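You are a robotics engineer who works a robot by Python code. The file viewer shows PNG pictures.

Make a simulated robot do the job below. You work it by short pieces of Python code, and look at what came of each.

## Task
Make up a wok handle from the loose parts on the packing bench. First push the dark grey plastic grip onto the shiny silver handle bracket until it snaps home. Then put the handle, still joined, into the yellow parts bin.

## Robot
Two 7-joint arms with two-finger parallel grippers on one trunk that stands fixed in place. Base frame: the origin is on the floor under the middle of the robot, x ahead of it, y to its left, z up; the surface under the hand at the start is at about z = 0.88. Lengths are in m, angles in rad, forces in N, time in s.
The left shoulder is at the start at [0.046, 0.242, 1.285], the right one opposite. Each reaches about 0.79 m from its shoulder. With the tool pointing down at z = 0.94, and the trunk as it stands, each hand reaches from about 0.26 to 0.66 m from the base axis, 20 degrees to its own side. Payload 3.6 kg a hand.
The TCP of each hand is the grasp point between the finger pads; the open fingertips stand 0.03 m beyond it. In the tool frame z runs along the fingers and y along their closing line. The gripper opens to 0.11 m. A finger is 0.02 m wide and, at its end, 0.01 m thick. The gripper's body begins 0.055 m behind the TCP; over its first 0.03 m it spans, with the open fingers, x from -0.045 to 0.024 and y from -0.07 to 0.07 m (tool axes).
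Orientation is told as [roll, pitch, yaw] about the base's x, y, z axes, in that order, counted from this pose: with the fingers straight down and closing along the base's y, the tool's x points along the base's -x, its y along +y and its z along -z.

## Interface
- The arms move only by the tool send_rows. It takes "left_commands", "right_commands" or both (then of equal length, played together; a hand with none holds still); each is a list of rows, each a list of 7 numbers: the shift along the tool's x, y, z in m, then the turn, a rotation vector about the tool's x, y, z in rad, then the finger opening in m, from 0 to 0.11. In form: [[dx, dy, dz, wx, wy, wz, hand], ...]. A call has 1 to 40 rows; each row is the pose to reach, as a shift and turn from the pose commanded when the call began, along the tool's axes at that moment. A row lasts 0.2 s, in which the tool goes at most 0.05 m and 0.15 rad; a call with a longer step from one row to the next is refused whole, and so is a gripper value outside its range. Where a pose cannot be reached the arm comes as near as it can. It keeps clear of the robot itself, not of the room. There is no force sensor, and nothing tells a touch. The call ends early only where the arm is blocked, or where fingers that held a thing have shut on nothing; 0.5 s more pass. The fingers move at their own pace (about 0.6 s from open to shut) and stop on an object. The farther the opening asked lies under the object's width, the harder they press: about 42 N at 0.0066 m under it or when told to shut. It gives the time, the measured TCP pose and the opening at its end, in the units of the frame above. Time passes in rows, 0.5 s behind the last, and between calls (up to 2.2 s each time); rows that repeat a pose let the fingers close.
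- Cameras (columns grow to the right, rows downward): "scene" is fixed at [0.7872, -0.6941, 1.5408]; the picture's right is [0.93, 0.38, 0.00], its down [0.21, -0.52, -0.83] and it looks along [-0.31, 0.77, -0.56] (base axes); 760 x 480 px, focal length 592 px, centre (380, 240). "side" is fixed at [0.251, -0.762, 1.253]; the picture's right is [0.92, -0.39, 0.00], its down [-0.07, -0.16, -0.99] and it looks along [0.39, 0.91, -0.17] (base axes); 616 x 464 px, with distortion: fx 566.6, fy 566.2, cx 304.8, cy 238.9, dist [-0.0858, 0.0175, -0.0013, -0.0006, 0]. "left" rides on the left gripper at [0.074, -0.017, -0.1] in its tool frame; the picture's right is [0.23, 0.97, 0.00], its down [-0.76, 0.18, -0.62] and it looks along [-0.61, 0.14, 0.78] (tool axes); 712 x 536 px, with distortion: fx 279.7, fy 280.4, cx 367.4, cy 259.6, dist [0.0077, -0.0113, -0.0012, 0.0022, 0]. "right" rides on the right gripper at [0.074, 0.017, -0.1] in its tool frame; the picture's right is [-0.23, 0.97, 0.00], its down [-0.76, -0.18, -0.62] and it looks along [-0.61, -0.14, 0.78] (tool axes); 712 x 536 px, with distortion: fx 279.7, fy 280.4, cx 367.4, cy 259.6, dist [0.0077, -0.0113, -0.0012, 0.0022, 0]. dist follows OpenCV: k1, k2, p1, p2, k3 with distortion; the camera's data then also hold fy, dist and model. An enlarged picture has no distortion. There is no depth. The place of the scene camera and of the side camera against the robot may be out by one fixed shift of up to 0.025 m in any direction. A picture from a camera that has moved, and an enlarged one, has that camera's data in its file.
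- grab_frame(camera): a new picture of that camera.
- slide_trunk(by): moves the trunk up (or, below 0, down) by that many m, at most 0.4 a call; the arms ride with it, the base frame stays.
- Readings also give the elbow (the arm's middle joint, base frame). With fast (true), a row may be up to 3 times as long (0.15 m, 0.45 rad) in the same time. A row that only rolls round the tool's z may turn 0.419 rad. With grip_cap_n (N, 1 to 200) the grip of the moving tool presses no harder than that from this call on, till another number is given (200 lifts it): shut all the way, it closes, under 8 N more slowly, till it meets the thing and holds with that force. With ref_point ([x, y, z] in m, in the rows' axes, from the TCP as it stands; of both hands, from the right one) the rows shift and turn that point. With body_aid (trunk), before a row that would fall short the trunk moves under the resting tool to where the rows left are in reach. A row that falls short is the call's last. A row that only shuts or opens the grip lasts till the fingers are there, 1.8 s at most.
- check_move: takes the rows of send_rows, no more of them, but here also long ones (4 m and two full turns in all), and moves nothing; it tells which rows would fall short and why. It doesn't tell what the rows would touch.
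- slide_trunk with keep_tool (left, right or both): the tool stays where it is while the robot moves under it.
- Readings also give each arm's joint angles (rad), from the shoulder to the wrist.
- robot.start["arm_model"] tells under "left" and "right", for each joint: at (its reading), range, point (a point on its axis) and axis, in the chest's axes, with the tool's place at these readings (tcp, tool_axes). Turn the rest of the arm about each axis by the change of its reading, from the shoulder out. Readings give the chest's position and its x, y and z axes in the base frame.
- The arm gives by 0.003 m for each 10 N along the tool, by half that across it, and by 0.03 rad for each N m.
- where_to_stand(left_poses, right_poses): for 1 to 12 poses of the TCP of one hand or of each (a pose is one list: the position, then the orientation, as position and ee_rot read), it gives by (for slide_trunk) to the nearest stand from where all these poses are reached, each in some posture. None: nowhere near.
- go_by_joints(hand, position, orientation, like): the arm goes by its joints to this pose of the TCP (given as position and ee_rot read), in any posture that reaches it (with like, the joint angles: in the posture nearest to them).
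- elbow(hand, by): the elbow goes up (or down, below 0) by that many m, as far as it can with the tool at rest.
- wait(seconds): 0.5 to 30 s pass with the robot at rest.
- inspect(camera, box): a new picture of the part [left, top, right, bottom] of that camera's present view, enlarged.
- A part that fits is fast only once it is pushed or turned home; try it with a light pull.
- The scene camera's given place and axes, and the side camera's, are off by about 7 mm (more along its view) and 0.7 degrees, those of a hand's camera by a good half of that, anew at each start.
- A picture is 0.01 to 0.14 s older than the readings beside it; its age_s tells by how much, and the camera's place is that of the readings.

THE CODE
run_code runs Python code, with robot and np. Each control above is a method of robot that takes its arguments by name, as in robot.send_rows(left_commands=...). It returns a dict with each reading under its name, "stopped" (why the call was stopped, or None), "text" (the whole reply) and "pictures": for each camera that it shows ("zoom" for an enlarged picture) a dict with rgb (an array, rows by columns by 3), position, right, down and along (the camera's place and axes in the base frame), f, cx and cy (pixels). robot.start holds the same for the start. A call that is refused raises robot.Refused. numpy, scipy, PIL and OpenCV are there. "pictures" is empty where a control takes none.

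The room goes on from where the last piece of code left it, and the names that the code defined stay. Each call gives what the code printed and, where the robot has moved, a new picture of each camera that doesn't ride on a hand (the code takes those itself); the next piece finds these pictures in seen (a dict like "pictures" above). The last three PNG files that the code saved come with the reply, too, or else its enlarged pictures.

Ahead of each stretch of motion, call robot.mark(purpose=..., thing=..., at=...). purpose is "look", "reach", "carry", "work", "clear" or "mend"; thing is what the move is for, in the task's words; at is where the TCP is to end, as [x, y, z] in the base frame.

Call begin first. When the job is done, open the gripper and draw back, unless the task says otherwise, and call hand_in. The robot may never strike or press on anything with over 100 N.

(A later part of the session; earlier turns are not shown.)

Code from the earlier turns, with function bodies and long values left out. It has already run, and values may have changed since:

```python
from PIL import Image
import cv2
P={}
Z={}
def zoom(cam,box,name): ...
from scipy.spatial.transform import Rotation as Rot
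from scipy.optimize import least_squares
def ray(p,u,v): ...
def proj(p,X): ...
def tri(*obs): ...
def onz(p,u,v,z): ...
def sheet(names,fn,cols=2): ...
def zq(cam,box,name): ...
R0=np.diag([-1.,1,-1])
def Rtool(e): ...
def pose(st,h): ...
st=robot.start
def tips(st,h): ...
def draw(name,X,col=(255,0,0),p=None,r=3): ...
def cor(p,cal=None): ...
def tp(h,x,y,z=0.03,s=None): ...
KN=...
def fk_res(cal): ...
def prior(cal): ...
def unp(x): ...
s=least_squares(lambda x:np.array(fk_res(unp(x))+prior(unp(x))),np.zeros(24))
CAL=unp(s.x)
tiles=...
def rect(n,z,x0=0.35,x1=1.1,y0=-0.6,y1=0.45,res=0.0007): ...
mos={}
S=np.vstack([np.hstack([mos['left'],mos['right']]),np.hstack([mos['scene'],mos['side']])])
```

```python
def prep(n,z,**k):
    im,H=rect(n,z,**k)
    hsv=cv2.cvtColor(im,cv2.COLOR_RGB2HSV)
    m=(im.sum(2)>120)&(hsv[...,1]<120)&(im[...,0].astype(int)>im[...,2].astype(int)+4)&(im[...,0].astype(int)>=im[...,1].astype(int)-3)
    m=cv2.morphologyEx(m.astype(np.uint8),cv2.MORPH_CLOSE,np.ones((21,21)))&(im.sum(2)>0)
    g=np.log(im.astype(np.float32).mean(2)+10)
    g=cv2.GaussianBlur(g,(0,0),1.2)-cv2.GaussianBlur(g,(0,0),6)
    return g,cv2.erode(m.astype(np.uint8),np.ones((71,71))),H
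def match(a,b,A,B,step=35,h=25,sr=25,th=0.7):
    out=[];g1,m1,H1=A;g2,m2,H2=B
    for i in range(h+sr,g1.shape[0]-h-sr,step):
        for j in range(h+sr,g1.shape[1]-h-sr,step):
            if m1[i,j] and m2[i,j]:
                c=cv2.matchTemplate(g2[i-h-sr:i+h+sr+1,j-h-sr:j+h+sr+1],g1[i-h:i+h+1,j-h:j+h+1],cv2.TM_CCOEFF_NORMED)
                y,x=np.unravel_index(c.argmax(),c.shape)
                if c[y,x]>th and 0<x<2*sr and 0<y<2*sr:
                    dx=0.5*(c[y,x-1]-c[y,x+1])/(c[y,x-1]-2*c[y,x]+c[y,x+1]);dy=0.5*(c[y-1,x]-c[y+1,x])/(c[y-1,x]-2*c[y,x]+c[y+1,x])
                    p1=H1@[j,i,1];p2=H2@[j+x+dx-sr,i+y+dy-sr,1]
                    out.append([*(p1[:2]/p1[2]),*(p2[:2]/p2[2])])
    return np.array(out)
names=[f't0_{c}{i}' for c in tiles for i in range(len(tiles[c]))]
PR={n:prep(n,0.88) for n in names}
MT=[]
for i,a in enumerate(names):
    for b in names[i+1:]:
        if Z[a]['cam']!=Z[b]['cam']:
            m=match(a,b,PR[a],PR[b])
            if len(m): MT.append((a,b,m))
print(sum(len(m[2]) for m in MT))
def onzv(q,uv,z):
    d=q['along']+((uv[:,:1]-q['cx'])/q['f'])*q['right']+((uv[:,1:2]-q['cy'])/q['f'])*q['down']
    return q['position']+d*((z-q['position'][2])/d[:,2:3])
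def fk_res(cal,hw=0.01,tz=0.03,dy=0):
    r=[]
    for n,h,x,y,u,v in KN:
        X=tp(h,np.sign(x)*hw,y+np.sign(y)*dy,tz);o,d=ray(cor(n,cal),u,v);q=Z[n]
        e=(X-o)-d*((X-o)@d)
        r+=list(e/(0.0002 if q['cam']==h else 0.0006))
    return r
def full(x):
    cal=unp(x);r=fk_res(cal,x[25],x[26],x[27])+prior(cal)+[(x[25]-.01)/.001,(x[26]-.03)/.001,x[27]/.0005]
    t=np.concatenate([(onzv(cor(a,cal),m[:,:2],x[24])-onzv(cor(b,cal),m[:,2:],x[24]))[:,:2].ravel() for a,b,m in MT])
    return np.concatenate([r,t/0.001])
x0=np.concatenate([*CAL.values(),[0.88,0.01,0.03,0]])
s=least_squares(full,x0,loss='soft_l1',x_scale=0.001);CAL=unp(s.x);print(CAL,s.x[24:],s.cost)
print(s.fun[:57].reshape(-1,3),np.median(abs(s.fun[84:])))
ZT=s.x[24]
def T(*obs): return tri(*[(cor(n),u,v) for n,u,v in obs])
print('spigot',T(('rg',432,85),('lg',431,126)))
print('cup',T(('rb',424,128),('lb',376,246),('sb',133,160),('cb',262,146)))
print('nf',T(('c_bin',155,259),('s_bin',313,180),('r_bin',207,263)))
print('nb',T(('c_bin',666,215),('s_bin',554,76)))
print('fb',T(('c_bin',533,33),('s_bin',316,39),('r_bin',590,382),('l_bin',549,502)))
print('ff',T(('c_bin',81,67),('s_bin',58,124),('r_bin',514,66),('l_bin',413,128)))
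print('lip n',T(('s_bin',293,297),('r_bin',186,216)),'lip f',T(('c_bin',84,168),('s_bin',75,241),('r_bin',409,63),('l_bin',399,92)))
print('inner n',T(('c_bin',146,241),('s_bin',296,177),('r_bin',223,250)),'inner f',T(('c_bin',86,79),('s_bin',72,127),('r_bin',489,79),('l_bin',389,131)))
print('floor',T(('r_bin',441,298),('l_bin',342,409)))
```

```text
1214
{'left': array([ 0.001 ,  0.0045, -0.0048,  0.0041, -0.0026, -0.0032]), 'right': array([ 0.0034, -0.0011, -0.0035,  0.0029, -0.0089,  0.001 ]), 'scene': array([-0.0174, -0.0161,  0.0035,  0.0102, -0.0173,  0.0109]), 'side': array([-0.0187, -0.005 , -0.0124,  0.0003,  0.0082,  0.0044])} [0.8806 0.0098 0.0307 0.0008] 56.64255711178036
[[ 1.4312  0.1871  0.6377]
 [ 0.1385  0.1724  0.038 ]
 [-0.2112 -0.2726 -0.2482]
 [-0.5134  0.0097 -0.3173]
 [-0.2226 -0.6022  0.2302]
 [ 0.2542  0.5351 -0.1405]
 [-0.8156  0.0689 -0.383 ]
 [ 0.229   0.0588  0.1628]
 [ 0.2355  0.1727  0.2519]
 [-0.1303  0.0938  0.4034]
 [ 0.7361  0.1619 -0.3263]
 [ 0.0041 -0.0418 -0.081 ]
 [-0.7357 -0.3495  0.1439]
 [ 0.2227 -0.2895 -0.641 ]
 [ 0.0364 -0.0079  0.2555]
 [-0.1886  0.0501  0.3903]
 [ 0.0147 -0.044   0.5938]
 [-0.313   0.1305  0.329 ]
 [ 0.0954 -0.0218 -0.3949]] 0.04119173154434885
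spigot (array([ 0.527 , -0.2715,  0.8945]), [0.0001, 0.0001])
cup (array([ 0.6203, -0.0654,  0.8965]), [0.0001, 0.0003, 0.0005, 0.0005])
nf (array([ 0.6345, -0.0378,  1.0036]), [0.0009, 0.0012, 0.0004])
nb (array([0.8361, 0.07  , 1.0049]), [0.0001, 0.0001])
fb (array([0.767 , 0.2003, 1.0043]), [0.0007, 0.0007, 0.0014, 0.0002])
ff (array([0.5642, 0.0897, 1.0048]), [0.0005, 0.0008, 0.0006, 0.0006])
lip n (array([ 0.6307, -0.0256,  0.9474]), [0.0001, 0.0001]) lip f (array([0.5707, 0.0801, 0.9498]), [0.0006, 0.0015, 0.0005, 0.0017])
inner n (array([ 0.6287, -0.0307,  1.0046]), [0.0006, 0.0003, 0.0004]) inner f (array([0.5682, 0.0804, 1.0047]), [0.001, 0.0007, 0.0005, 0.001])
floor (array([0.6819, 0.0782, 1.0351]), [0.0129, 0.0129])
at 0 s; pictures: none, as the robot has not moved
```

```python
for c in P: P[c]['cam']=c; Z[c+'0']=P[c]
def intool(X,h,s=None):
    p,R=pose(s or robot.start,h);return R.T@(X-p)
def onplane(n,u,v,p0,nrm):
    o,d=ray(cor(n),u,v);return o+d*((p0-o)@nrm)/(d@nrm)
p,R=pose(robot.start,'left')
for uv in [(160,270),(567,337),(106,343),(610,402),(2,490),(682,533)]:
    print(uv,intool(onplane('left0',*uv,p+R[:,0]*0.022,R[:,0]),'left'))
for a,b in [((606,72),(256,240)),((664,84),(361,236)),((606,44),(256,184))]:
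    X,e=T(('c_rh',*a),('s_lh',*b));print(intool(X,'left'),e)
X,e=T(('c_rh',612,102),('s_lh',286,258));print('gold',intool(X,'left'),e)
# bin bottom corners
for n,u,v in [('c_bin',138,455),('c_bin',606,414),('r_bin',128,197),('r_bin',349,36),('l_bin',432,38),('s_bin',68,368),('s_bin',538,303)]: print(n,onz(cor(n),u,v,ZT))
# grip silhouettes
def sil(n,th=95,seed=None):
    im=Z[n]['rgb'].astype(int); m=((im[...,0]<th)&(im[...,2]>=im[...,0]-6)).astype(np.uint8)
    m=cv2.morphologyEx(m,cv2.MORPH_OPEN,np.ones((3,3)))
    cs,_=cv2.findContours(m,cv2.RETR_EXTERNAL,cv2.CHAIN_APPROX_NONE);c=max(cs,key=cv2.contourArea)[:,0]
    return c
A=T(('rg',432,85),('lg',431,126))[0]
import matplotlib;matplotlib.use('Agg')
```

```text
(160, 270) [ 0.022  -0.0558 -0.0545]
(567, 337) [ 0.022   0.0554 -0.0547]
(106, 343) [ 0.022  -0.0542 -0.0749]
(610, 402) [ 0.022   0.0555 -0.0735]
(2, 490) [ 0.022  -0.0531 -0.0979]
(682, 533) [ 0.022   0.0534 -0.0979]
[ 0.0237 -0.0513 -0.0539] [0.0035, 0.0035]
[-0.0192 -0.0628 -0.0545] [0.0017, 0.0017]
[ 0.0227 -0.0548 -0.074 ] [0.0011, 0.0011]
gold [ 0.0142 -0.0679 -0.0431] [0.0006, 0.0006]
c_bin [ 0.6347 -0.0338  0.8806]
c_bin [0.8342 0.0735 0.8806]
r_bin [ 0.6388 -0.0334  0.8806]
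r_bin [0.5693 0.0894 0.8806]
l_bin [0.5684 0.0892 0.8806]
s_bin [0.5695 0.0909 0.8806]
s_bin [0.8317 0.0713 0.8806]
Traceback (most recent call last):
  File "code10", line 22, in <module>
    import matplotlib;matplotlib.use('Agg')
    ^^^^^^^^^^^^^^^^^
ModuleNotFoundError: No module named 'matplotlib'
at 0 s; pictures: none, as the robot has not moved
```

```python
def sil(n,th=100,seed=None):
    im=Z[n]['rgb'].astype(int); m=((im[...,0]<th)&(im[...,2]>=im[...,0]-10)).astype(np.uint8)
    m=cv2.morphologyEx(m,cv2.MORPH_OPEN,np.ones((3,3)))
    cs,_=cv2.findContours(m,cv2.RETR_EXTERNAL,cv2.CHAIN_APPROX_NONE);c=max(cs,key=cv2.contourArea)[:,0]
    return c.astype(float)
def rays(q,uv):
    d=q['along']+((uv[:,:1]-q['cx'])/q['f'])*q['right']+((uv[:,1:2]-q['cy'])/q['f'])*q['down']
    return q['position'],d/np.linalg.norm(d,axis=1,keepdims=True)
def sr(q,uv,A,a):
    o,d=rays(q,uv);n=np.cross(d,a);nn=np.linalg.norm(n,axis=1);n=n/nn[:,None]
    r=n@(o-A); w=o-A; b=d@a
    s=(w@a-b*(d@w))/(1-b*b)
    return s,r
def dirv(az,el): return np.array([np.cos(az)*np.cos(el),np.sin(az)*np.cos(el),np.sin(el)])
SG={n:sil(n) for n in['rg','lg','cg']}
def plot(sets,fn,x0=-0.02,x1=0.15,y1=0.025,sc=8000):
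    im=np.full((int(y1*sc*2),int((x1-x0)*sc),3),255,np.uint8)
    for x in np.arange(x0,x1,0.01): cv2.line(im,(int((x-x0)*sc),0),(int((x-x0)*sc),im.shape[0]),(200,200,200));cv2.putText(im,f'{x*1000:.0f}',(int((x-x0)*sc),12),0,0.4,(0,0,0))
    for y in np.arange(0,y1,0.002): cv2.line(im,(0,int((y1-y)*sc*2)),(im.shape[1],int((y1-y)*sc*2)),(200,200,200));cv2.putText(im,f'{y*1000:.0f}',(0,int((y1-y)*sc*2)),0,0.4,(0,0,0))
    for (s,r),c in zip(sets,[(255,0,0),(0,160,0),(0,0,255),(200,0,200),(0,180,180)]):
        for a,b in zip(s,r): cv2.circle(im,(int((a-x0)*sc),int((y1-abs(b))*sc*2)),1,c if b>0 else tuple(k//2 for k in c),-1)
    Image.fromarray(im).save(fn)
A0=np.array([0.527,-0.2715,0.8945])
def gm(x):
    a=dirv(x[2],x[3]);n=dirv(x[2]+np.pi/2,0);return A0+n*x[0]+np.array([0,0,x[1]]),a
x0=np.array([0,0,np.radians(-38.7),0,0.015,0,0,0,0])
sel={}
for n in['rg','lg']:
    s,r=sr(cor(n),SG[n],*gm(x0));sel[n]=SG[n][(s>0.024)&(s<0.112)&(abs(r)>0.008)]
def f(x):
    o=[]
    for n in sel:
        s,r=sr(cor(n),sel[n],*gm(x));o.append(abs(r)-np.polyval(x[4:][::-1],(s-0.07)/0.05))
    return np.concatenate(o)*1000
s=least_squares(f,x0,loss='soft_l1',f_scale=0.2);GA,Ga=gm(s.x);print(GA,Ga,np.degrees(s.x[2:4]),s.x[4:],s.fun.std())
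plot([sr(cor(n),SG[n],GA,Ga) for n in SG],'a.png')
zq('side',[350,372,406,414],'sb2');zq('scene',[445,362,510,408],'cb2');zq('right',[465,140,521,182],'rb2');zq('left',[222,158,270,194],'lb2')
sheet(['sb2','cb2','rb2','lb2'],'b.png')
```

```text
[ 0.527  -0.2715  0.8944] [ 0.7621 -0.6474  0.0112] [-40.3477   0.6432] [ 0.0138  0.0024  0.0005 -0.0016 -0.0013] 0.1143202903156144
at 0 s; pictures: a.png, b.png
```

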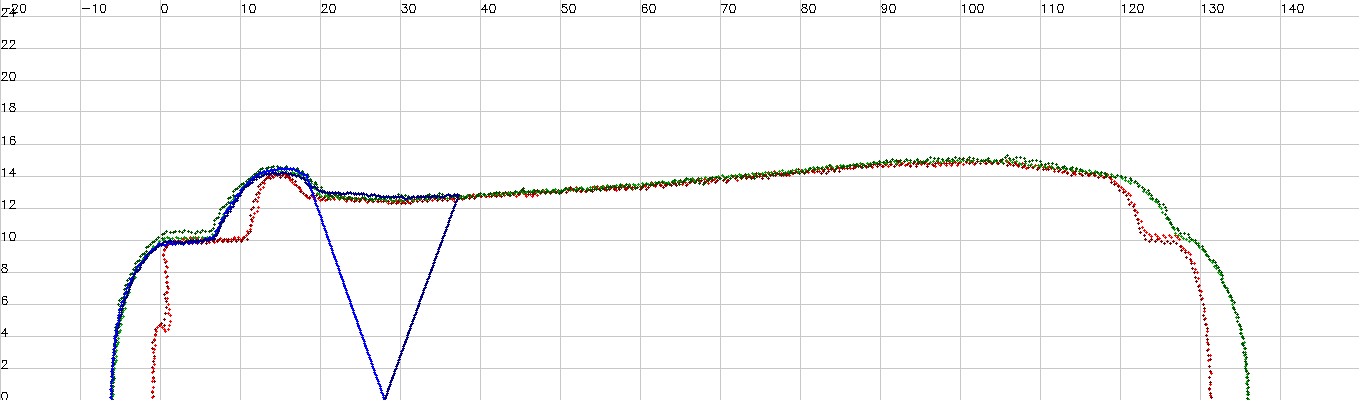

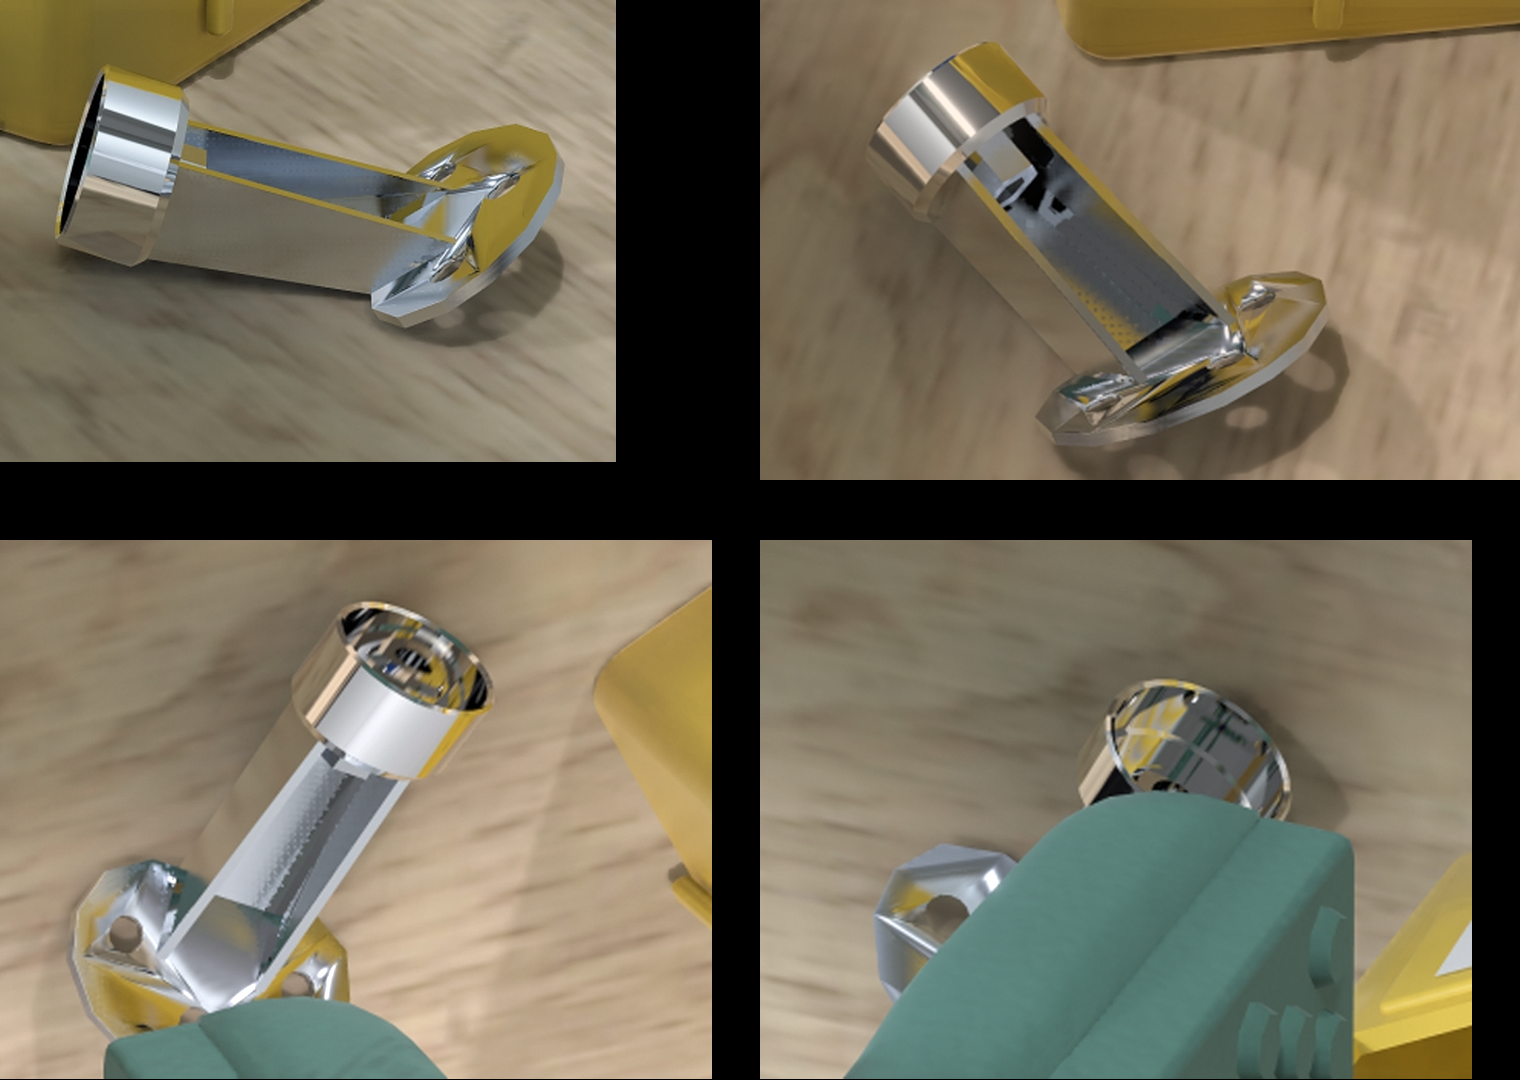

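```python
rim={'sb2':[(108,66),(55,236),(103,110),(91,165),(72,220),(85,108),(62,185)],
'rb2':[(372,61),(340,75),(338,95),(358,130),(400,160),(450,176),(480,172),(495,150),(480,115),(430,76)],
'lb2':[(395,140),(355,160),(347,195),(360,235),(440,148),(490,180),(525,225),(532,260)],
'cb2':[(107,152),(120,120),(150,85),(190,57),(230,42)]}
e1={'sb2':[(183,166),(455,243)],'cb2':[(197,165),(380,382)],'rb2':[(321,203),(158,416)]}
e2={'sb2':[(190,120),(455,188)],'cb2':[(281,116),(470,315)],'rb2':[(410,243),(262,445)]}
e3={'sb2':[(152,259),(370,294)],'cb2':[(172,222),(312,366)],'rb2':[(290,170),(197,305)]}
def bframe(x):
    a=dirv(x[3],x[4]);n=dirv(x[3]+np.pi/2,0);u=np.cross(a,n)
    c,s_=np.cos(x[5]),np.sin(x[5]);return x[:3],a,c*n+s_*u,c*u-s_*n
th=np.linspace(0,2*np.pi,181)
def circ(C,a,r):
    n=np.cross(a,[0.01,0.02,1]);n/=np.linalg.norm(n);u=np.cross(a,n)
    return C+r*(np.cos(th)[:,None]*n+np.sin(th)[:,None]*u)
def dpoly(uv,pts):
    pts=np.array(pts,float);a=uv[:-1];d=uv[1:]-a
    t=np.clip(((pts[:,None]-a)*d).sum(2)/((d*d).sum(1)+1e-12),0,1)
    return np.linalg.norm(pts[:,None]-a-t[...,None]*d,axis=2).min(1)
def f(x):
    C,a,n,u=bframe(x);o=[]
    for k in rim:o+=list(dpoly(proj(cor(k),circ(C,a,x[6])),rim[k]))
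    for E,sg,h,sl in[(e1,-1,x[8],x[9]),(e2,1,x[8],x[9]),(e3,-1,x[10],x[11])]:
        L=np.array([C+a*s+n*sg*(x[7]+x[12]*(s-0.035))+u*(h+sl*(s-0.035)) for s in(0,0.08)])
        for k in E:o+=list(dpoly(proj(cor(k),L),E[k]))
    return np.array(o)
s=least_squares(f,[0.6203,-0.0654,0.8965,-0.6,0,0,0.013,0.008,0.008,0,-0.008,0,0],x_scale=[.001]*3+[.02]*3+[.001]*3+[.02,.001,.02,.02])
print(s.x,np.degrees(s.x[3:6]),s.fun.round(1));BC,Ba,Bn,Bu=bframe(s.x)
for nm,obs in [('hole1',[('rb2',125,395),('lb2',187,376),('sb2',447,268),('cb2',340,408)]),('hole2',[('rb2',298,447),('sb2',443,172),('cb2',497,297)]),('e1 end',[('sb2',455,243),('cb2',380,382),('rb2',158,416)]),('cup back',[('rb2',321,203),('cb2',197,165),('sb2',181,166)]),('plate corner',[('sb2',405,327),('cb2',296,445)])]:
    X,e=T(*obs);print(nm,X,np.array([Ba,Bn,Bu])@(X-BC),e)
```

```text
[ 0.6204 -0.0654  0.8966 -0.522  -0.2967  0.0075  0.0127  0.0085  0.0072
  0.0496 -0.0047  0.1838  0.0298] [-29.91  -17.001   0.429] [1.2 0.6 0.6 3.4 4.  0.6 0.2 1.  0.8 1.  3.8 2.4 0.3 3.1 0.5 4.4 4.5 0.2
 0.9 1.9 0.1 1.4 3.1 1.  1.1 1.1 2.6 4.6 1.6 2.3 1.3 1.7 0.5 1.4 1.9 0.9
 1.9 0.9 2.  0.3 1.6 3.4 0.4 1.1 1.6 2.1 3.7 0.6]
hole1 [ 0.6562 -0.1041  0.8884] [ 0.0505 -0.0157  0.007 ] [0.0002, 0.0001, 0.0003, 0.0006]
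hole2 [ 0.6713 -0.0781  0.889 ] [0.0505 0.0144 0.0073] [0.0006, 0.0006, 0.0003]
e1 end [ 0.6603 -0.0994  0.8896] [ 0.0513 -0.0096  0.0085] [0.0002, 0.0001, 0.0001]
cup back [ 0.6281 -0.0793  0.8992] [ 0.0123 -0.0082  0.0065] [0.0004, 0.0007, 0.0007]
plate corner [ 0.6501 -0.1051  0.8807] [ 0.0483 -0.0197 -0.0017] [0.0012, 0.0012]
at 0 s; pictures: none, as the robot has not moved
```

```python
def Rh(yaw,lean,roll=0):
    # yaw deg; lean>0: wrist leans towards the tool's +x (camera side)
    return Rot.from_euler('z',yaw,degrees=True).as_matrix()@R0@Rot.from_euler('XY',[roll,-lean],degrees=True).as_matrix()
def eul(R): return Rot.from_matrix(R@R0.T).as_euler('xyz')
def P6(p,R): return [float(v) for v in [*p,*eul(R)]]
gb=BC+Ba*0.0255
for h in['left','right']:
  for yaw,sg in[(-30,-1),(150,1)]:
    for lam in[0,10,17,25]:
        R=Rh(yaw,sg*lam);p=gb-R[:,2]*0.025
        r=robot.where_to_stand(**{h+'_poses':[P6(p,R)]});print(h,yaw,lam,p,r['text'])
gg=GA+Ga*0.08
for lam in[0,15,30]:
    R=Rh(140,lam);p=gg-R[:,2]*0.02
    print(lam,p,robot.where_to_stand(right_poses=[P6(p,R)])['text'])
for lam in[0,15,30]:
    R=Rh(28,lam);p=np.array([0.665,0.062,0.9])-R[:,2]*0.02
    print('bin',lam,p,robot.where_to_stand(right_poses=[P6(p,R)])['text'])
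```

```text
left -30 0 [ 0.6415 -0.0775  0.9141] by: None
left -30 10 [ 0.6453 -0.0797  0.9137] by: None
left -30 17 [ 0.6479 -0.0812  0.913 ] by: None
left -30 25 [ 0.6507 -0.0828  0.9118] by: None
left 150 0 [ 0.6415 -0.0775  0.9141] by: None
left 150 10 [ 0.6453 -0.0797  0.9137] by: None
left 150 17 [ 0.6479 -0.0812  0.913 ] by: None
left 150 25 [ 0.6507 -0.0828  0.9118] by: None
right -30 0 [ 0.6415 -0.0775  0.9141] by: -0.3
right -30 10 [ 0.6453 -0.0797  0.9137] by: -0.3
right -30 17 [ 0.6479 -0.0812  0.913 ] by: -0.3
right -30 25 [ 0.6507 -0.0828  0.9118] by: None
right 150 0 [ 0.6415 -0.0775  0.9141] by: -0.3
right 150 10 [ 0.6453 -0.0797  0.9137] by: -0.3
right 150 17 [ 0.6479 -0.0812  0.913 ] by: -0.3
right 150 25 [ 0.6507 -0.0828  0.9118] by: None
0 [ 0.588  -0.3233  0.9153] by: -0.2
15 [ 0.5919 -0.3266  0.9146] by: -0.3
30 [ 0.5956 -0.3297  0.9126] by: -0.3
bin 0 [0.665 0.062 0.92 ] by: None
bin 15 [0.6604 0.0596 0.9193] by: None
bin 30 [0.6562 0.0573 0.9173] by: -0.1
at 0 s; pictures: scene, side
```

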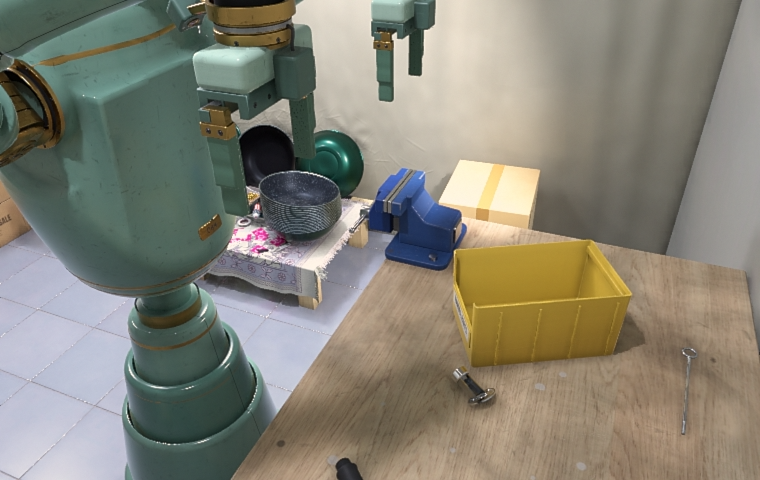

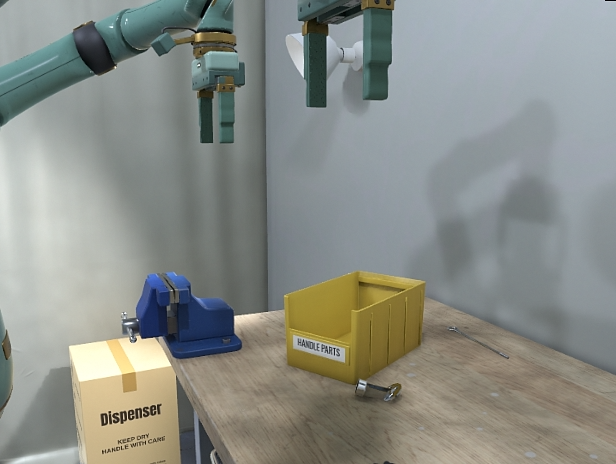

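```python
import time
t=time.time()
for s_ in[0.06,0.08,0.1]:
  gg=GA+Ga*s_
  for yaw,sg in[(-40.3,1),(139.7,-1)]:
    o=[]
    for lam in[20,30,35,40,45,50,60]:
        R=Rh(yaw,sg*lam);p=gg-R[:,2]*0.022
        o.append((lam,robot.where_to_stand(left_poses=[P6(p,R)])['by']))
    print(s_,yaw,o,time.time()-t)
for lam in[18,20,22,24]:
    R=Rh(-30,-lam);p=gb-R[:,2]*0.025
    print(lam,robot.where_to_stand(right_poses=[P6(p,R)])['by'])
for z in[0.92,1.1]:
    print(z,[(x,robot.where_to_stand(right_poses=[P6([x,-0.242,z],Rh(90,0))])['by']) for x in[0.6,0.62,0.64,0.66,0.68,0.7,0.72,0.74,0.76]])
print(time.time()-t)
```

```text
0.06 -40.3 [(20, None), (30, None), (35, None), (40, None), (45, None), (50, None), (60, -0.3)] 0.8797705173492432
0.06 139.7 [(20, None), (30, None), (35, None), (40, None), (45, None), (50, None), (60, -0.3)] 1.735733985900879
0.08 -40.3 [(20, None), (30, None), (35, None), (40, None), (45, None), (50, None), (60, None)] 2.605762481689453
0.08 139.7 [(20, None), (30, None), (35, None), (40, None), (45, None), (50, None), (60, None)] 3.4651269912719727
0.1 -40.3 [(20, None), (30, None), (35, None), (40, None), (45, None), (50, None), (60, None)] 4.346890926361084
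0.1 139.7 [(20, None), (30, None), (35, None), (40, None), (45, None), (50, None), (60, None)] 5.231614351272583
18 -0.3
20 None
22 None
24 None
0.92 [(0.6, -0.3), (0.62, -0.3), (0.64, -0.3), (0.66, -0.3), (0.68, -0.3), (0.7, -0.3), (0.72, None), (0.74, None), (0.76, None)]
1.1 [(0.6, -0.2), (0.62, -0.2), (0.64, -0.2), (0.66, None), (0.68, None), (0.7, None), (0.72, None), (0.74, None), (0.76, None)]
7.898640871047974
at 0 s; pictures: scene, side
```

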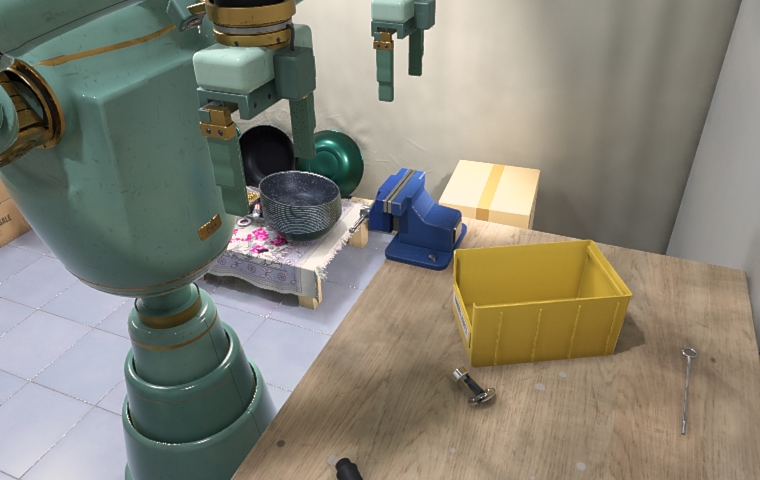

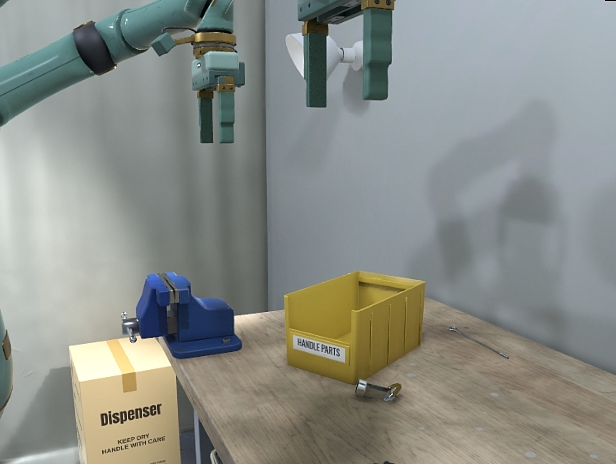

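```python
B=[]
for z in[0.5,0.6,0.7,0.8,0.9,1.0,1.1,1.2,1.3]:
    lo,hi=0.3,0.85;by=None
    for i in range(9):
        m=(lo+hi)/2;b=robot.where_to_stand(right_poses=[P6([m,-0.242,z],Rh(90,0))])['by']
        if b is None:hi=m
        else:lo=m;by=b
    B.append((z+0.19,lo,by))
print(B)
zq('side',[105,255,255,368],'s_v');zq('scene',[340,160,510,275],'c_v');zq('left',[390,0,630,180],'l_v')
sheet(['s_v','c_v','l_v'],'a.png')
```

```text
[(0.69, 0.6491210937499999, -0.3), (0.79, 0.6953124999999999, -0.3), (0.8899999999999999, 0.7200195312499998, -0.3), (0.99, 0.7275390625, -0.3), (1.09, 0.7157226562499999, -0.3), (1.19, 0.6867187499999998, -0.3), (1.29, 0.6426757812499999, -0.2), (1.39, 0.60830078125, 0.0), (1.49, 0.5943359374999999, 0.2)]
at 0 s; pictures: scene, side, a.png
```

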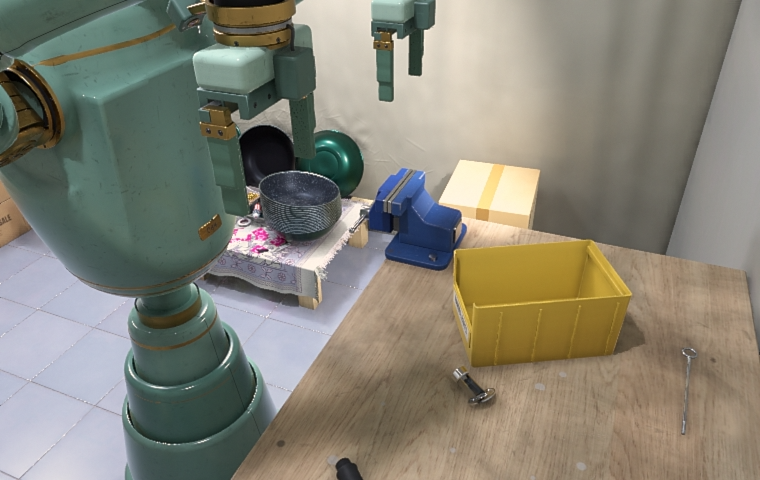

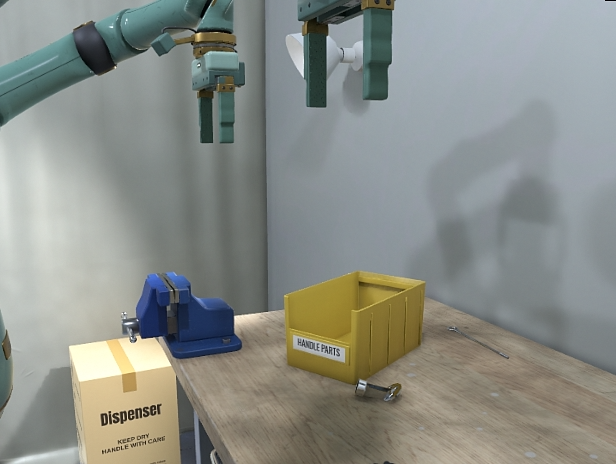

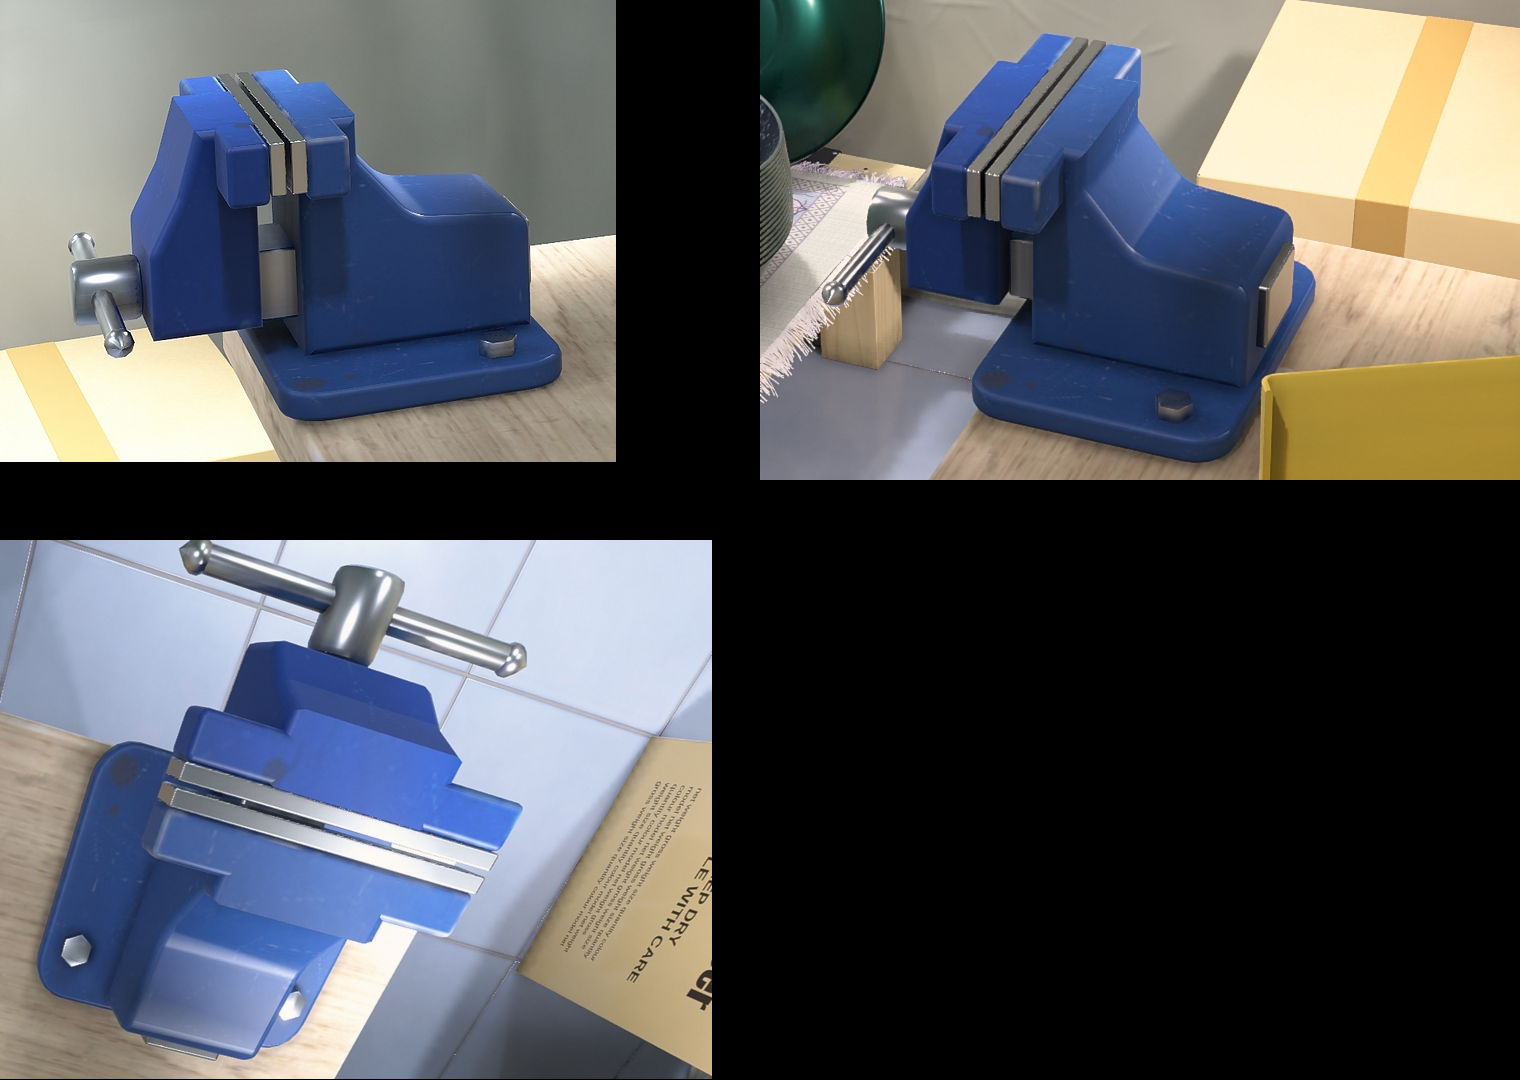

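```python
V1=T(('s_v',271,143),('c_v',207,171),('l_v',182,219));V2=T(('s_v',218,74),('c_v',317,38),('l_v',497,313));print(V1,V2,T(('s_v',118,345),('c_v',73,295),('l_v',190,15)))
assert V1[0][1]>0.21 and V1[0][2]<1.04
def show(r):
    global ST
    ST={k:v for k,v in r.items() if k!='pictures'};print(r['text'])
robot.mark(purpose='reach',thing='dark grey plastic grip',at=[0.566,-0.304,0.913])
r=robot.slide_trunk(by=-0.24);show(r)
```

```text
(array([0.3939, 0.197 , 1.0055]), [0.0004, 0.0006, 0.0009]) (array([0.3943, 0.339 , 1.0052]), [0.0006, 0.0006, 0.0009]) (array([0.3267, 0.1915, 0.927 ]), [0.0008, 0.0006, 0.0006])
Traceback (most recent call last):
  File "code16", line 3, in <module>
    assert V1[0][1]>0.21 and V1[0][2]<1.04
           ^^^^^^^^^^^^^^^^^^^^^^^^^^^^^^^
AssertionError
at 0 s; pictures: none, as the robot has not moved
```

```python
def show(r):
    global ST
    ST={k:v for k,v in r.items() if k!='pictures'};print(r['text'])
robot.mark(purpose='reach',thing='dark grey plastic grip',at=[0.549,-0.290,0.913])
r=robot.slide_trunk(by=-0.24);show(r)
```

```text
clock: 3.5
left_position: [0.4619, 0.1146, 1.0472]
left_ee_rot: [0.003, -0.001, 0.003]
left_grip_width: 0.1099
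left_joint angles: [2.618, 0.538, -1.829, 1.85, 2.813, -1.885, 1.826]
left_elbow: [0.3421, 0.3764, 1.2288]
right_position: [0.5572, -0.2777, 0.9908]
right_ee_rot: [0.0, 0.203, 0.002]
right_grip_width: 0.1102
right_joint angles: [2.396, 0.733, -1.944, 1.452, 2.855, -2.21, 1.449]
right_elbow: [0.3491, -0.4304, 1.1549]
trunk travel left (down, up): [-0.159, 0.604]
chest position: [0.1092, 0.0001, 1.0477]
chest axes: [[0.9538, 0.0, -0.3004], [0.0, 1.0, 0.0], [0.3004, 0.0, 0.9538]]
the right hand was carried 0.073 m aside
at 3 s; pictures: scene, side
```

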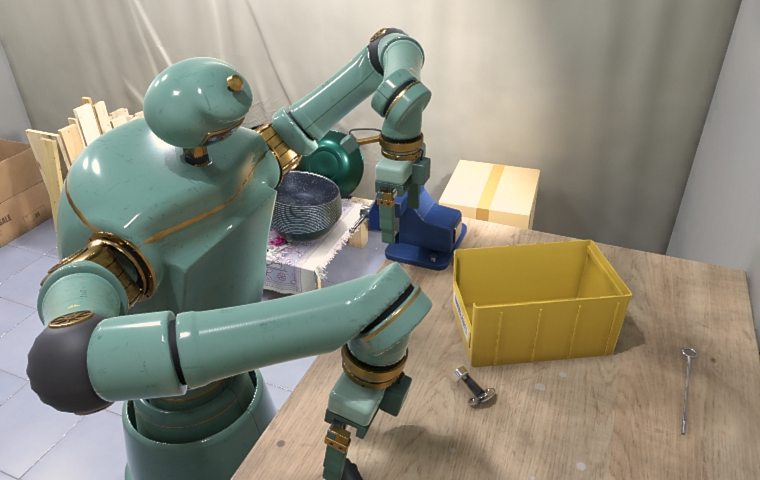

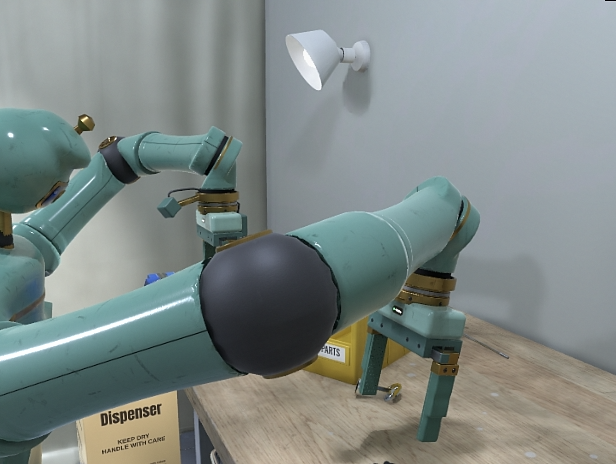

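```python
AM=robot.start['arm_model']
def chest(st):
    M=np.array(st['chest axes']).T;U,_,Vt=np.linalg.svd(M);return np.array(st['chest position']),U@Vt
def rotm(a,t):
    K=np.array([[0,-a[2],a[1]],[a[2],0,-a[0]],[-a[1],a[0],0]]);return np.eye(3)+np.sin(t)*K+(1-np.cos(t))*K@K
AMn={h:dict(at=np.array(m['at']),pt=np.array(m['point']),ax=np.array(m['axis'])/np.linalg.norm(m['axis'],axis=1)[:,None],tcp=np.array(m['tcp']),R=Rot.from_matrix(np.array(m['tool_axes']).T).as_matrix(),rg=np.array(m['range'])) for h,m in AM.items()}
def FK(h,q,ch):
    m=AMn[h];t,R=ch[0].copy(),ch[1].copy();pts=[];axs=[]
    for i in range(7):
        pts.append(t+R@m['pt'][i]);axs.append(R@m['ax'][i])
        Q=rotm(m['ax'][i],q[i]-m['at'][i]);t=t+R@(m['pt'][i]-Q@m['pt'][i]);R=R@Q
    return t+R@m['tcp'],R@m['R'],np.array(pts),np.array(axs)
def IK(h,p,R,q0,ch,it=40):
    q=np.array(q0,float);rg=AMn[h]['rg']
    for k in range(it):
        pp,RR,pts,axs=FK(h,q,ch)
        e=np.concatenate([p-pp,0.3*Rot.from_matrix(R@RR.T).as_rotvec()])
        if np.linalg.norm(e)<1e-4:break
        J=np.vstack([np.cross(axs,pp-pts).T,0.3*axs.T])
        e=e*min(1,0.05/np.linalg.norm(e))
        for _ in range(3):
            dq=J.T@np.linalg.solve(J@J.T+1e-4*np.eye(6),e)
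            bad=((q>=rg[:,1]-1e-6)&(dq>0))|((q<=rg[:,0]+1e-6)&(dq<0))
            if not bad.any():break
            J[:,bad]=0
        q=np.clip(q+dq,rg[:,0],rg[:,1])
    return q,np.linalg.norm(e)
for h in['left','right']:
    p,R,pts,_=FK(h,ST[h+'_joint angles'],chest(ST));print(p,eul(R),pts[3],pts[1])
from scipy.interpolate import PchipInterpolator
from scipy.spatial.transform import Slerp
def path(way,v=0.03,w=0.11,n=None,ease=True):
    ps=np.array([x[0] for x in way]);Rs=Rot.from_matrix([x[1] for x in way])
    d=[max(np.linalg.norm(ps[i+1]-ps[i])/v,(Rs[i+1]*Rs[i].inv()).magnitude()/w,1e-3) for i in range(len(ps)-1)]
    t=np.concatenate([[0],np.cumsum(d)]);n=n or int(np.ceil(t[-1]*(1.2 if ease else 1)))
    u=np.arange(1,n+1)/n
    if ease:
        a=0.2;u=np.where(u<a,u*u/(2*a),np.where(u>1-a,1-a-(1-u)**2/(2*a),u-a/2))/(1-a)
    tt=np.clip(u*t[-1],0,t[-1])
    return list(zip(PchipInterpolator(t,ps)(tt),Slerp(t,Rs)(tt).as_matrix()))
def rows(start,poses,g):
    p0,R0_=start;g=np.broadcast_to(g,len(poses))
    return [[float(x) for x in[*(R0_.T@(p-p0)),*Rot.from_matrix(R0_.T@R).as_rotvec(),gi]] for (p,R),gi in zip(poses,g)]
def sim(h,poses,q0=None,ch=None,pr=True):
    q=ST[h+'_joint angles'] if q0 is None else q0;ch=ch or chest(ST);worst=0;ez=9
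    for p,R in poses:
        q,e=IK(h,p,R,q,ch);worst=max(worst,e);el=FK(h,q,ch)[2][3];ez=min(ez,el[2])
    if pr:print(h,q.round(2),'err',round(worst,4),'elbow',el.round(3),round(ez,3))
    return q
CMD={h:pose(ST,h) for h in['left','right']}
def at(g,R,d): return (g-R[:,2]*d,R)
Rg=Rh(-40.35,30);pickG=at(GA+Ga*0.04,Rg,0.022)
q=sim('right',path([CMD['right'],(pickG[0]+[0,0,0.04],Rg),pickG]))
for thd in[90,120,150]:
    print(thd)
    Ctr=np.array([0.5,-0.08,1.0]);ax=dirv(np.radians(thd),0)
    ho=at(Ctr,Rh(thd,30),0.022)
    way=[pickG,(pickG[0]+[0,0,0.03],Rg),((pickG[0]+ho[0])/2+[0,0,0.02],Rh((thd-40)/2,30)),ho]
    q2=sim('right',path(way),q)
    hl=at(Ctr+ax*0.055,Rh(thd-180,12),0.015)
    sim('left',path([CMD['left'],hl]))
    print(robot.check_move(right_commands=rows(CMD['right'],way,0.05))['text'])
```

```text
[0.4619 0.1151 1.0496] [ 0.0013 -0.0025  0.0019] [0.3407 0.3776 1.2276] [0.1277 0.2419 1.0421]
[ 0.5562 -0.277   0.9927] [-0.0007  0.2028  0.0024] [ 0.3499 -0.4301  1.1573] [ 0.1277 -0.2415  1.0421]
right [ 2.41  0.88 -2.1   2.09  1.86 -1.77  2.44] err 0.0001 elbow [ 0.323 -0.466  1.142] 1.142
90
right [ 2.16  0.75 -1.47  1.88  2.52 -1.55  0.05] err 0.0001 elbow [ 0.365 -0.433  1.114] 1.114
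left [ 2.09  0.23 -1.33  1.59  2.49 -2.02  0.52] err 0.0001 elbow [0.43  0.285 1.114] 1.114
every row is in reach
120
right [ 2.12  0.62 -1.46  1.63  2.82 -1.85 -0.41] err 0.0001 elbow [ 0.39  -0.399  1.11 ] 1.108
left [ 2.24  0.24 -1.47  1.74  2.43 -1.82  1.07] err 0.0001 elbow [0.416 0.288 1.155] 1.155
every row is in reach
150
right [ 1.91  0.54 -1.22  1.43  2.86 -2.25 -0.62] err 0.05 elbow [ 0.409 -0.379  1.061] 0.981
left [ 2.42  0.14 -1.62  1.76  2.44 -1.69  1.6 ] err 0.0 elbow [0.396 0.258 1.204] 1.204
right hand would fall short: row 4 (row 4: joint 5 at its end (1 is at the shoulder); short by 0.031 m and 0.489 rad; another posture of the arm reaches the last pose; with body_aid the robot looks for a place from which the rows are in reach)
at 3 s; pictures: scene, side
```

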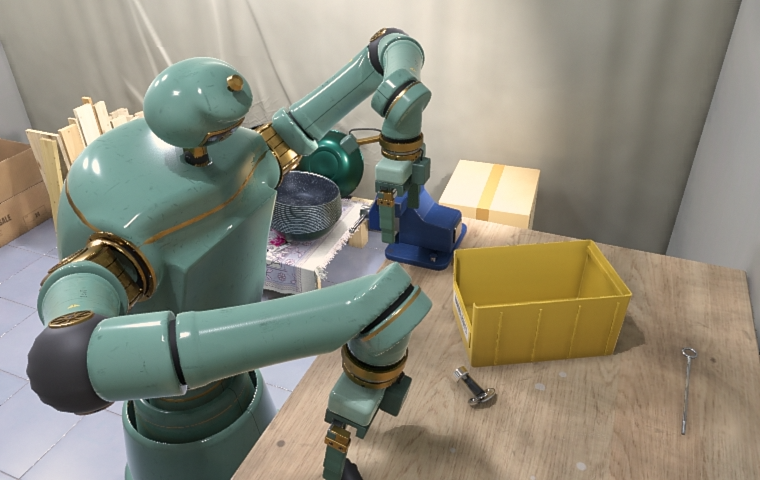

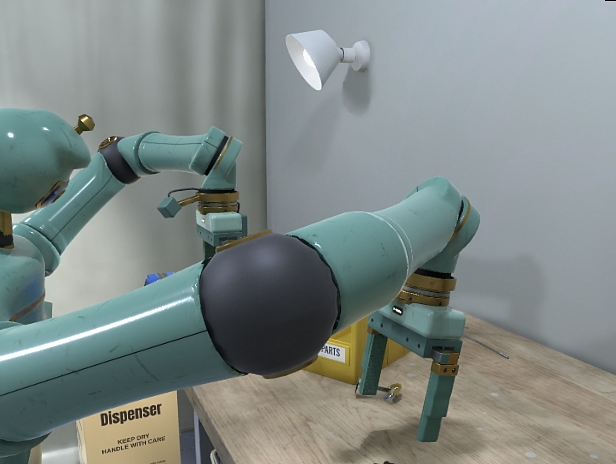

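```python
def chest_at(by):
    pit=np.radians(np.interp(-by,[0,0.24,0.3,0.4],[4.23,17.5,21.9,29.2]))
    return np.array([0.0015+0.358*np.sin(pit),0,1.287+by]),Rot.from_euler('y',pit).as_matrix()
# bin model
bo=np.array([0.6345,-0.0378,0]);bu=dirv(np.radians(28.4),0);bv=dirv(np.radians(118.4),0);bo=bo-0.002*bu-0.002*bv
BL,BW=0.234,0.150
def bincoord(X):
    X=np.atleast_2d(X)-bo;return np.stack([X@bu,X@bv,X[:,2]],1)
BB=[([0,0,.88],[BL,.004,1.005]),([0.03,-.002,.88],[BL,.004,0.995]),([0,BW-.004,.88],[BL,BW,1.005]),([0,0,.88],[.006,BW,.95]),([0,0,.88],[.005,.013,1.005]),([0,BW-.013,.88],[.005,BW,1.005]),([BL-.006,0,.88],[BL,BW,1.005]),([BL-.016,0,.985],[BL,BW,1.005])]
def dbin(X):
    c=bincoord(X);return min(np.linalg.norm(np.maximum(np.maximum(np.array(a)-c,c-np.array(b)),0),axis=1).min() for a,b in BB)
def box(a,b,st=0.004):
    g=np.stack(np.meshgrid(*[np.linspace(a[i],b[i],max(2,int(abs(b[i]-a[i])/st)+1)) for i in range(3)]),-1).reshape(-1,3)
    return g[(np.isclose(g,a)|np.isclose(g,b)).any(1)]
def handpts(h,w):
    sy=0.017 if h=='right' else -0.017
    o={'body':box([-.024,-.057,-.105],[.024,.057,-.054]),'box':box([-.045,-.022,-.095],[-.02,.022,-.058]),'cam':box([.055,sy-.018,-.13],[.098,sy+.018,-.088]),
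       'wrist':np.array([[.036*np.cos(t),.036*np.sin(t),z] for t in th[::6] for z in np.arange(-.2,-.1,.01)])}
    o['fing']=np.vstack([box([-.01,s*w/2,-.045],[.01,s*(w/2+.01),.0305]) for s in(-1,1)]+[box([-.013,s*w/2,-.055],[.013,s*(w/2+.015),0.0]) for s in(-1,1)])
    return o
def clear(h,P_,w): return {k:(round(dbin(P_[0]+v@P_[1].T),4),round((P_[0]+v@P_[1].T)[:,2].min()-ZT,4)) for k,v in handpts(h,w).items()}
rng=np.random.default_rng(0)
for yaw,sg in[(-30,-1),(150,1)]:
  for lam in[12,15,18]:
    Pb=at(gb,Rh(yaw,sg*lam),0.0255);print(yaw,lam,{k:float(v[0]) for k,v in clear('right',Pb,0.035).items()})
    for by in[-0.24,-0.28,-0.32]:
        for q0 in([2.1,0.4,-1.5,0.7,2.6,-2.2,-0.5 if yaw>0 else 2.5],[2.1,0.4,-1.5,0.7,0.5,2.2,-2.5 if yaw>0 else 0.5]):
            q,e=IK('right',*Pb,q0,chest_at(by),it=150);print('  ',by,q.round(2),round(e,4),FK('right',q,chest_at(by))[2][3].round(2))
```

```text
-30 12 {'body': 0.0, 'box': 0.0543, 'cam': 0.0066, 'wrist': 0.0337, 'fing': 0.0127}
   -0.24 [ 1.92  0.14 -1.43  0.82  2.5  -2.24  2.04] 0.0 [ 0.44 -0.26  1.06]
   -0.24 [ 1.78 -0.4   0.65  0.51  1.25  2.86  2.49] 0.0192 [ 0.42 -0.14  1.04]
   -0.28 [ 2.05  0.19 -1.42  0.93  2.62 -2.32  2.17] 0.0 [ 0.45 -0.27  1.04]
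   -0.28 [ 2.35 -0.4   2.57  0.59  0.06  2.14  2.97] 0.0257 [ 0.42 -0.13  1.1 ]
   -0.32 [ 2.18  0.21 -1.43  0.99  2.75 -2.39  2.29] 0.0001 [ 0.47 -0.28  1.02]
   -0.32 [ 2.48 -0.4   2.57  0.59 -0.02  2.28  2.89] 0.0321 [ 0.43 -0.13  1.08]
-30 15 {'body': 0.0022, 'box': 0.0576, 'cam': 0.008, 'wrist': 0.0384, 'fing': 0.0125}
   -0.24 [ 1.92  0.11 -1.42  0.73  2.56 -2.28  2.02] 0.0 [ 0.44 -0.25  1.06]
   -0.24 [ 2.23 -0.4   2.57  0.62  0.14  2.03  3.  ] 0.0083 [ 0.41 -0.13  1.12]
   -0.28 [ 2.04  0.16 -1.42  0.86  2.68 -2.36  2.16] 0.0 [ 0.45 -0.26  1.04]
   -0.28 [ 2.35 -0.4   2.57  0.62  0.07  2.17  2.94] 0.0176 [ 0.42 -0.13  1.1 ]
   -0.32 [ 2.17  0.2  -1.43  0.93  2.81 -2.43  2.28] 0.0001 [ 0.47 -0.27  1.02]
   -0.32 [ 2.25 -0.4   1.72  0.34 -0.25 -2.86  1.94] 0.0334 [ 0.45 -0.15  1.04]
-30 18 {'body': 0.0059, 'box': 0.0609, 'cam': 0.0096, 'wrist': 0.0433, 'fing': 0.0125}
   -0.24 [ 1.92  0.07 -1.41  0.63  2.62 -2.34  2.  ] 0.0 [ 0.44 -0.24  1.06]
   -0.24 [ 1.98 -0.23  2.57  0.03 -0.11  2.42  3.  ] 0.0104 [ 0.44 -0.18  1.05]
   -0.28 [ 2.04  0.14 -1.42  0.78  2.74 -2.4   2.15] 0.0 [ 0.46 -0.26  1.04]
   -0.28 [ 2.36 -0.4   2.57  0.64  0.08  2.19  2.91] 0.0096 [ 0.42 -0.13  1.1 ]
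   -0.32 [ 2.13  0.17 -1.35  0.86  2.86 -2.54  2.35] 0.0001 [ 0.47 -0.27  1.01]
   -0.32 [ 2.49 -0.4   2.57  0.65 -1.42 -2.33  1.41] 0.0166 [ 0.43 -0.13  1.08]
150 12 {'body': 0.0, 'box': 0.0061, 'cam': 0.0997, 'wrist': 0.0337, 'fing': 0.0127}
   -0.24 [ 1.91  0.14 -1.39  0.82  2.49 -2.26 -1.09] 0.0 [ 0.44 -0.26  1.06]
   -0.24 [ 1.78 -0.4   0.65  0.51  1.25  2.86 -0.65] 0.0193 [ 0.42 -0.14  1.04]
   -0.28 [ 2.03  0.18 -1.39  0.93  2.61 -2.34 -0.95] 0.0 [ 0.45 -0.27  1.04]
   -0.28 [ 2.   -0.4   1.    0.37  0.95  2.86 -0.64] 0.0325 [ 0.44 -0.14  1.04]
   -0.32 [ 2.16  0.21 -1.4   0.99  2.75 -2.42 -0.83] 0.0 [ 0.47 -0.28  1.02]
   -0.32 [ 2.48 -0.4   2.57  0.59 -0.02  2.28 -0.25] 0.0322 [ 0.43 -0.13  1.08]
150 15 {'body': 0.0022, 'box': 0.007, 'cam': 0.104, 'wrist': 0.0384, 'fing': 0.0125}
   -0.24 [ 1.91  0.11 -1.39  0.73  2.54 -2.3  -1.11] 0.0 [ 0.44 -0.25  1.06]
   -0.24 [ 1.81 -0.4   0.8   0.47  1.14  2.86 -0.67] 0.0139 [ 0.42 -0.14  1.04]
   -0.28 [ 2.03  0.16 -1.39  0.86  2.67 -2.38 -0.96] 0.0 [ 0.46 -0.26  1.04]
   -0.28 [ 2.35 -0.4   2.57  0.62  0.07  2.17 -0.2 ] 0.0177 [ 0.42 -0.13  1.1 ]
   -0.32 [ 2.16  0.19 -1.4   0.93  2.81 -2.46 -0.83] 0.0 [ 0.47 -0.27  1.02]
   -0.32 [ 2.48 -0.4   2.57  0.62 -0.01  2.3  -0.28] 0.0244 [ 0.43 -0.13  1.08]
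150 18 {'body': 0.0059, 'box': 0.0103, 'cam': 0.1082, 'wrist': 0.0433, 'fing': 0.0125}
   -0.24 [ 1.91  0.07 -1.38  0.63  2.6  -2.35 -1.13] 0.0 [ 0.44 -0.24  1.06]
   -0.24 [ 1.84 -0.4   0.96  0.45  1.02  2.86 -0.68] 0.0081 [ 0.42 -0.14  1.05]
   -0.28 [ 2.03  0.14 -1.39  0.78  2.73 -2.43 -0.97] 0.0 [ 0.46 -0.26  1.04]
   -0.28 [ 2.36 -0.4   2.57  0.64  0.08  2.19 -0.23] 0.0097 [ 0.42 -0.13  1.1 ]
   -0.32 [ 2.13  0.17 -1.35  0.86  2.86 -2.54 -0.8 ] 0.0001 [ 0.47 -0.27  1.01]
   -0.32 [ 2.49 -0.4   2.57  0.65 -0.01  2.33 -0.31] 0.0166 [ 0.43 -0.13  1.08]
at 3 s; pictures: none, as the robot has not moved
```

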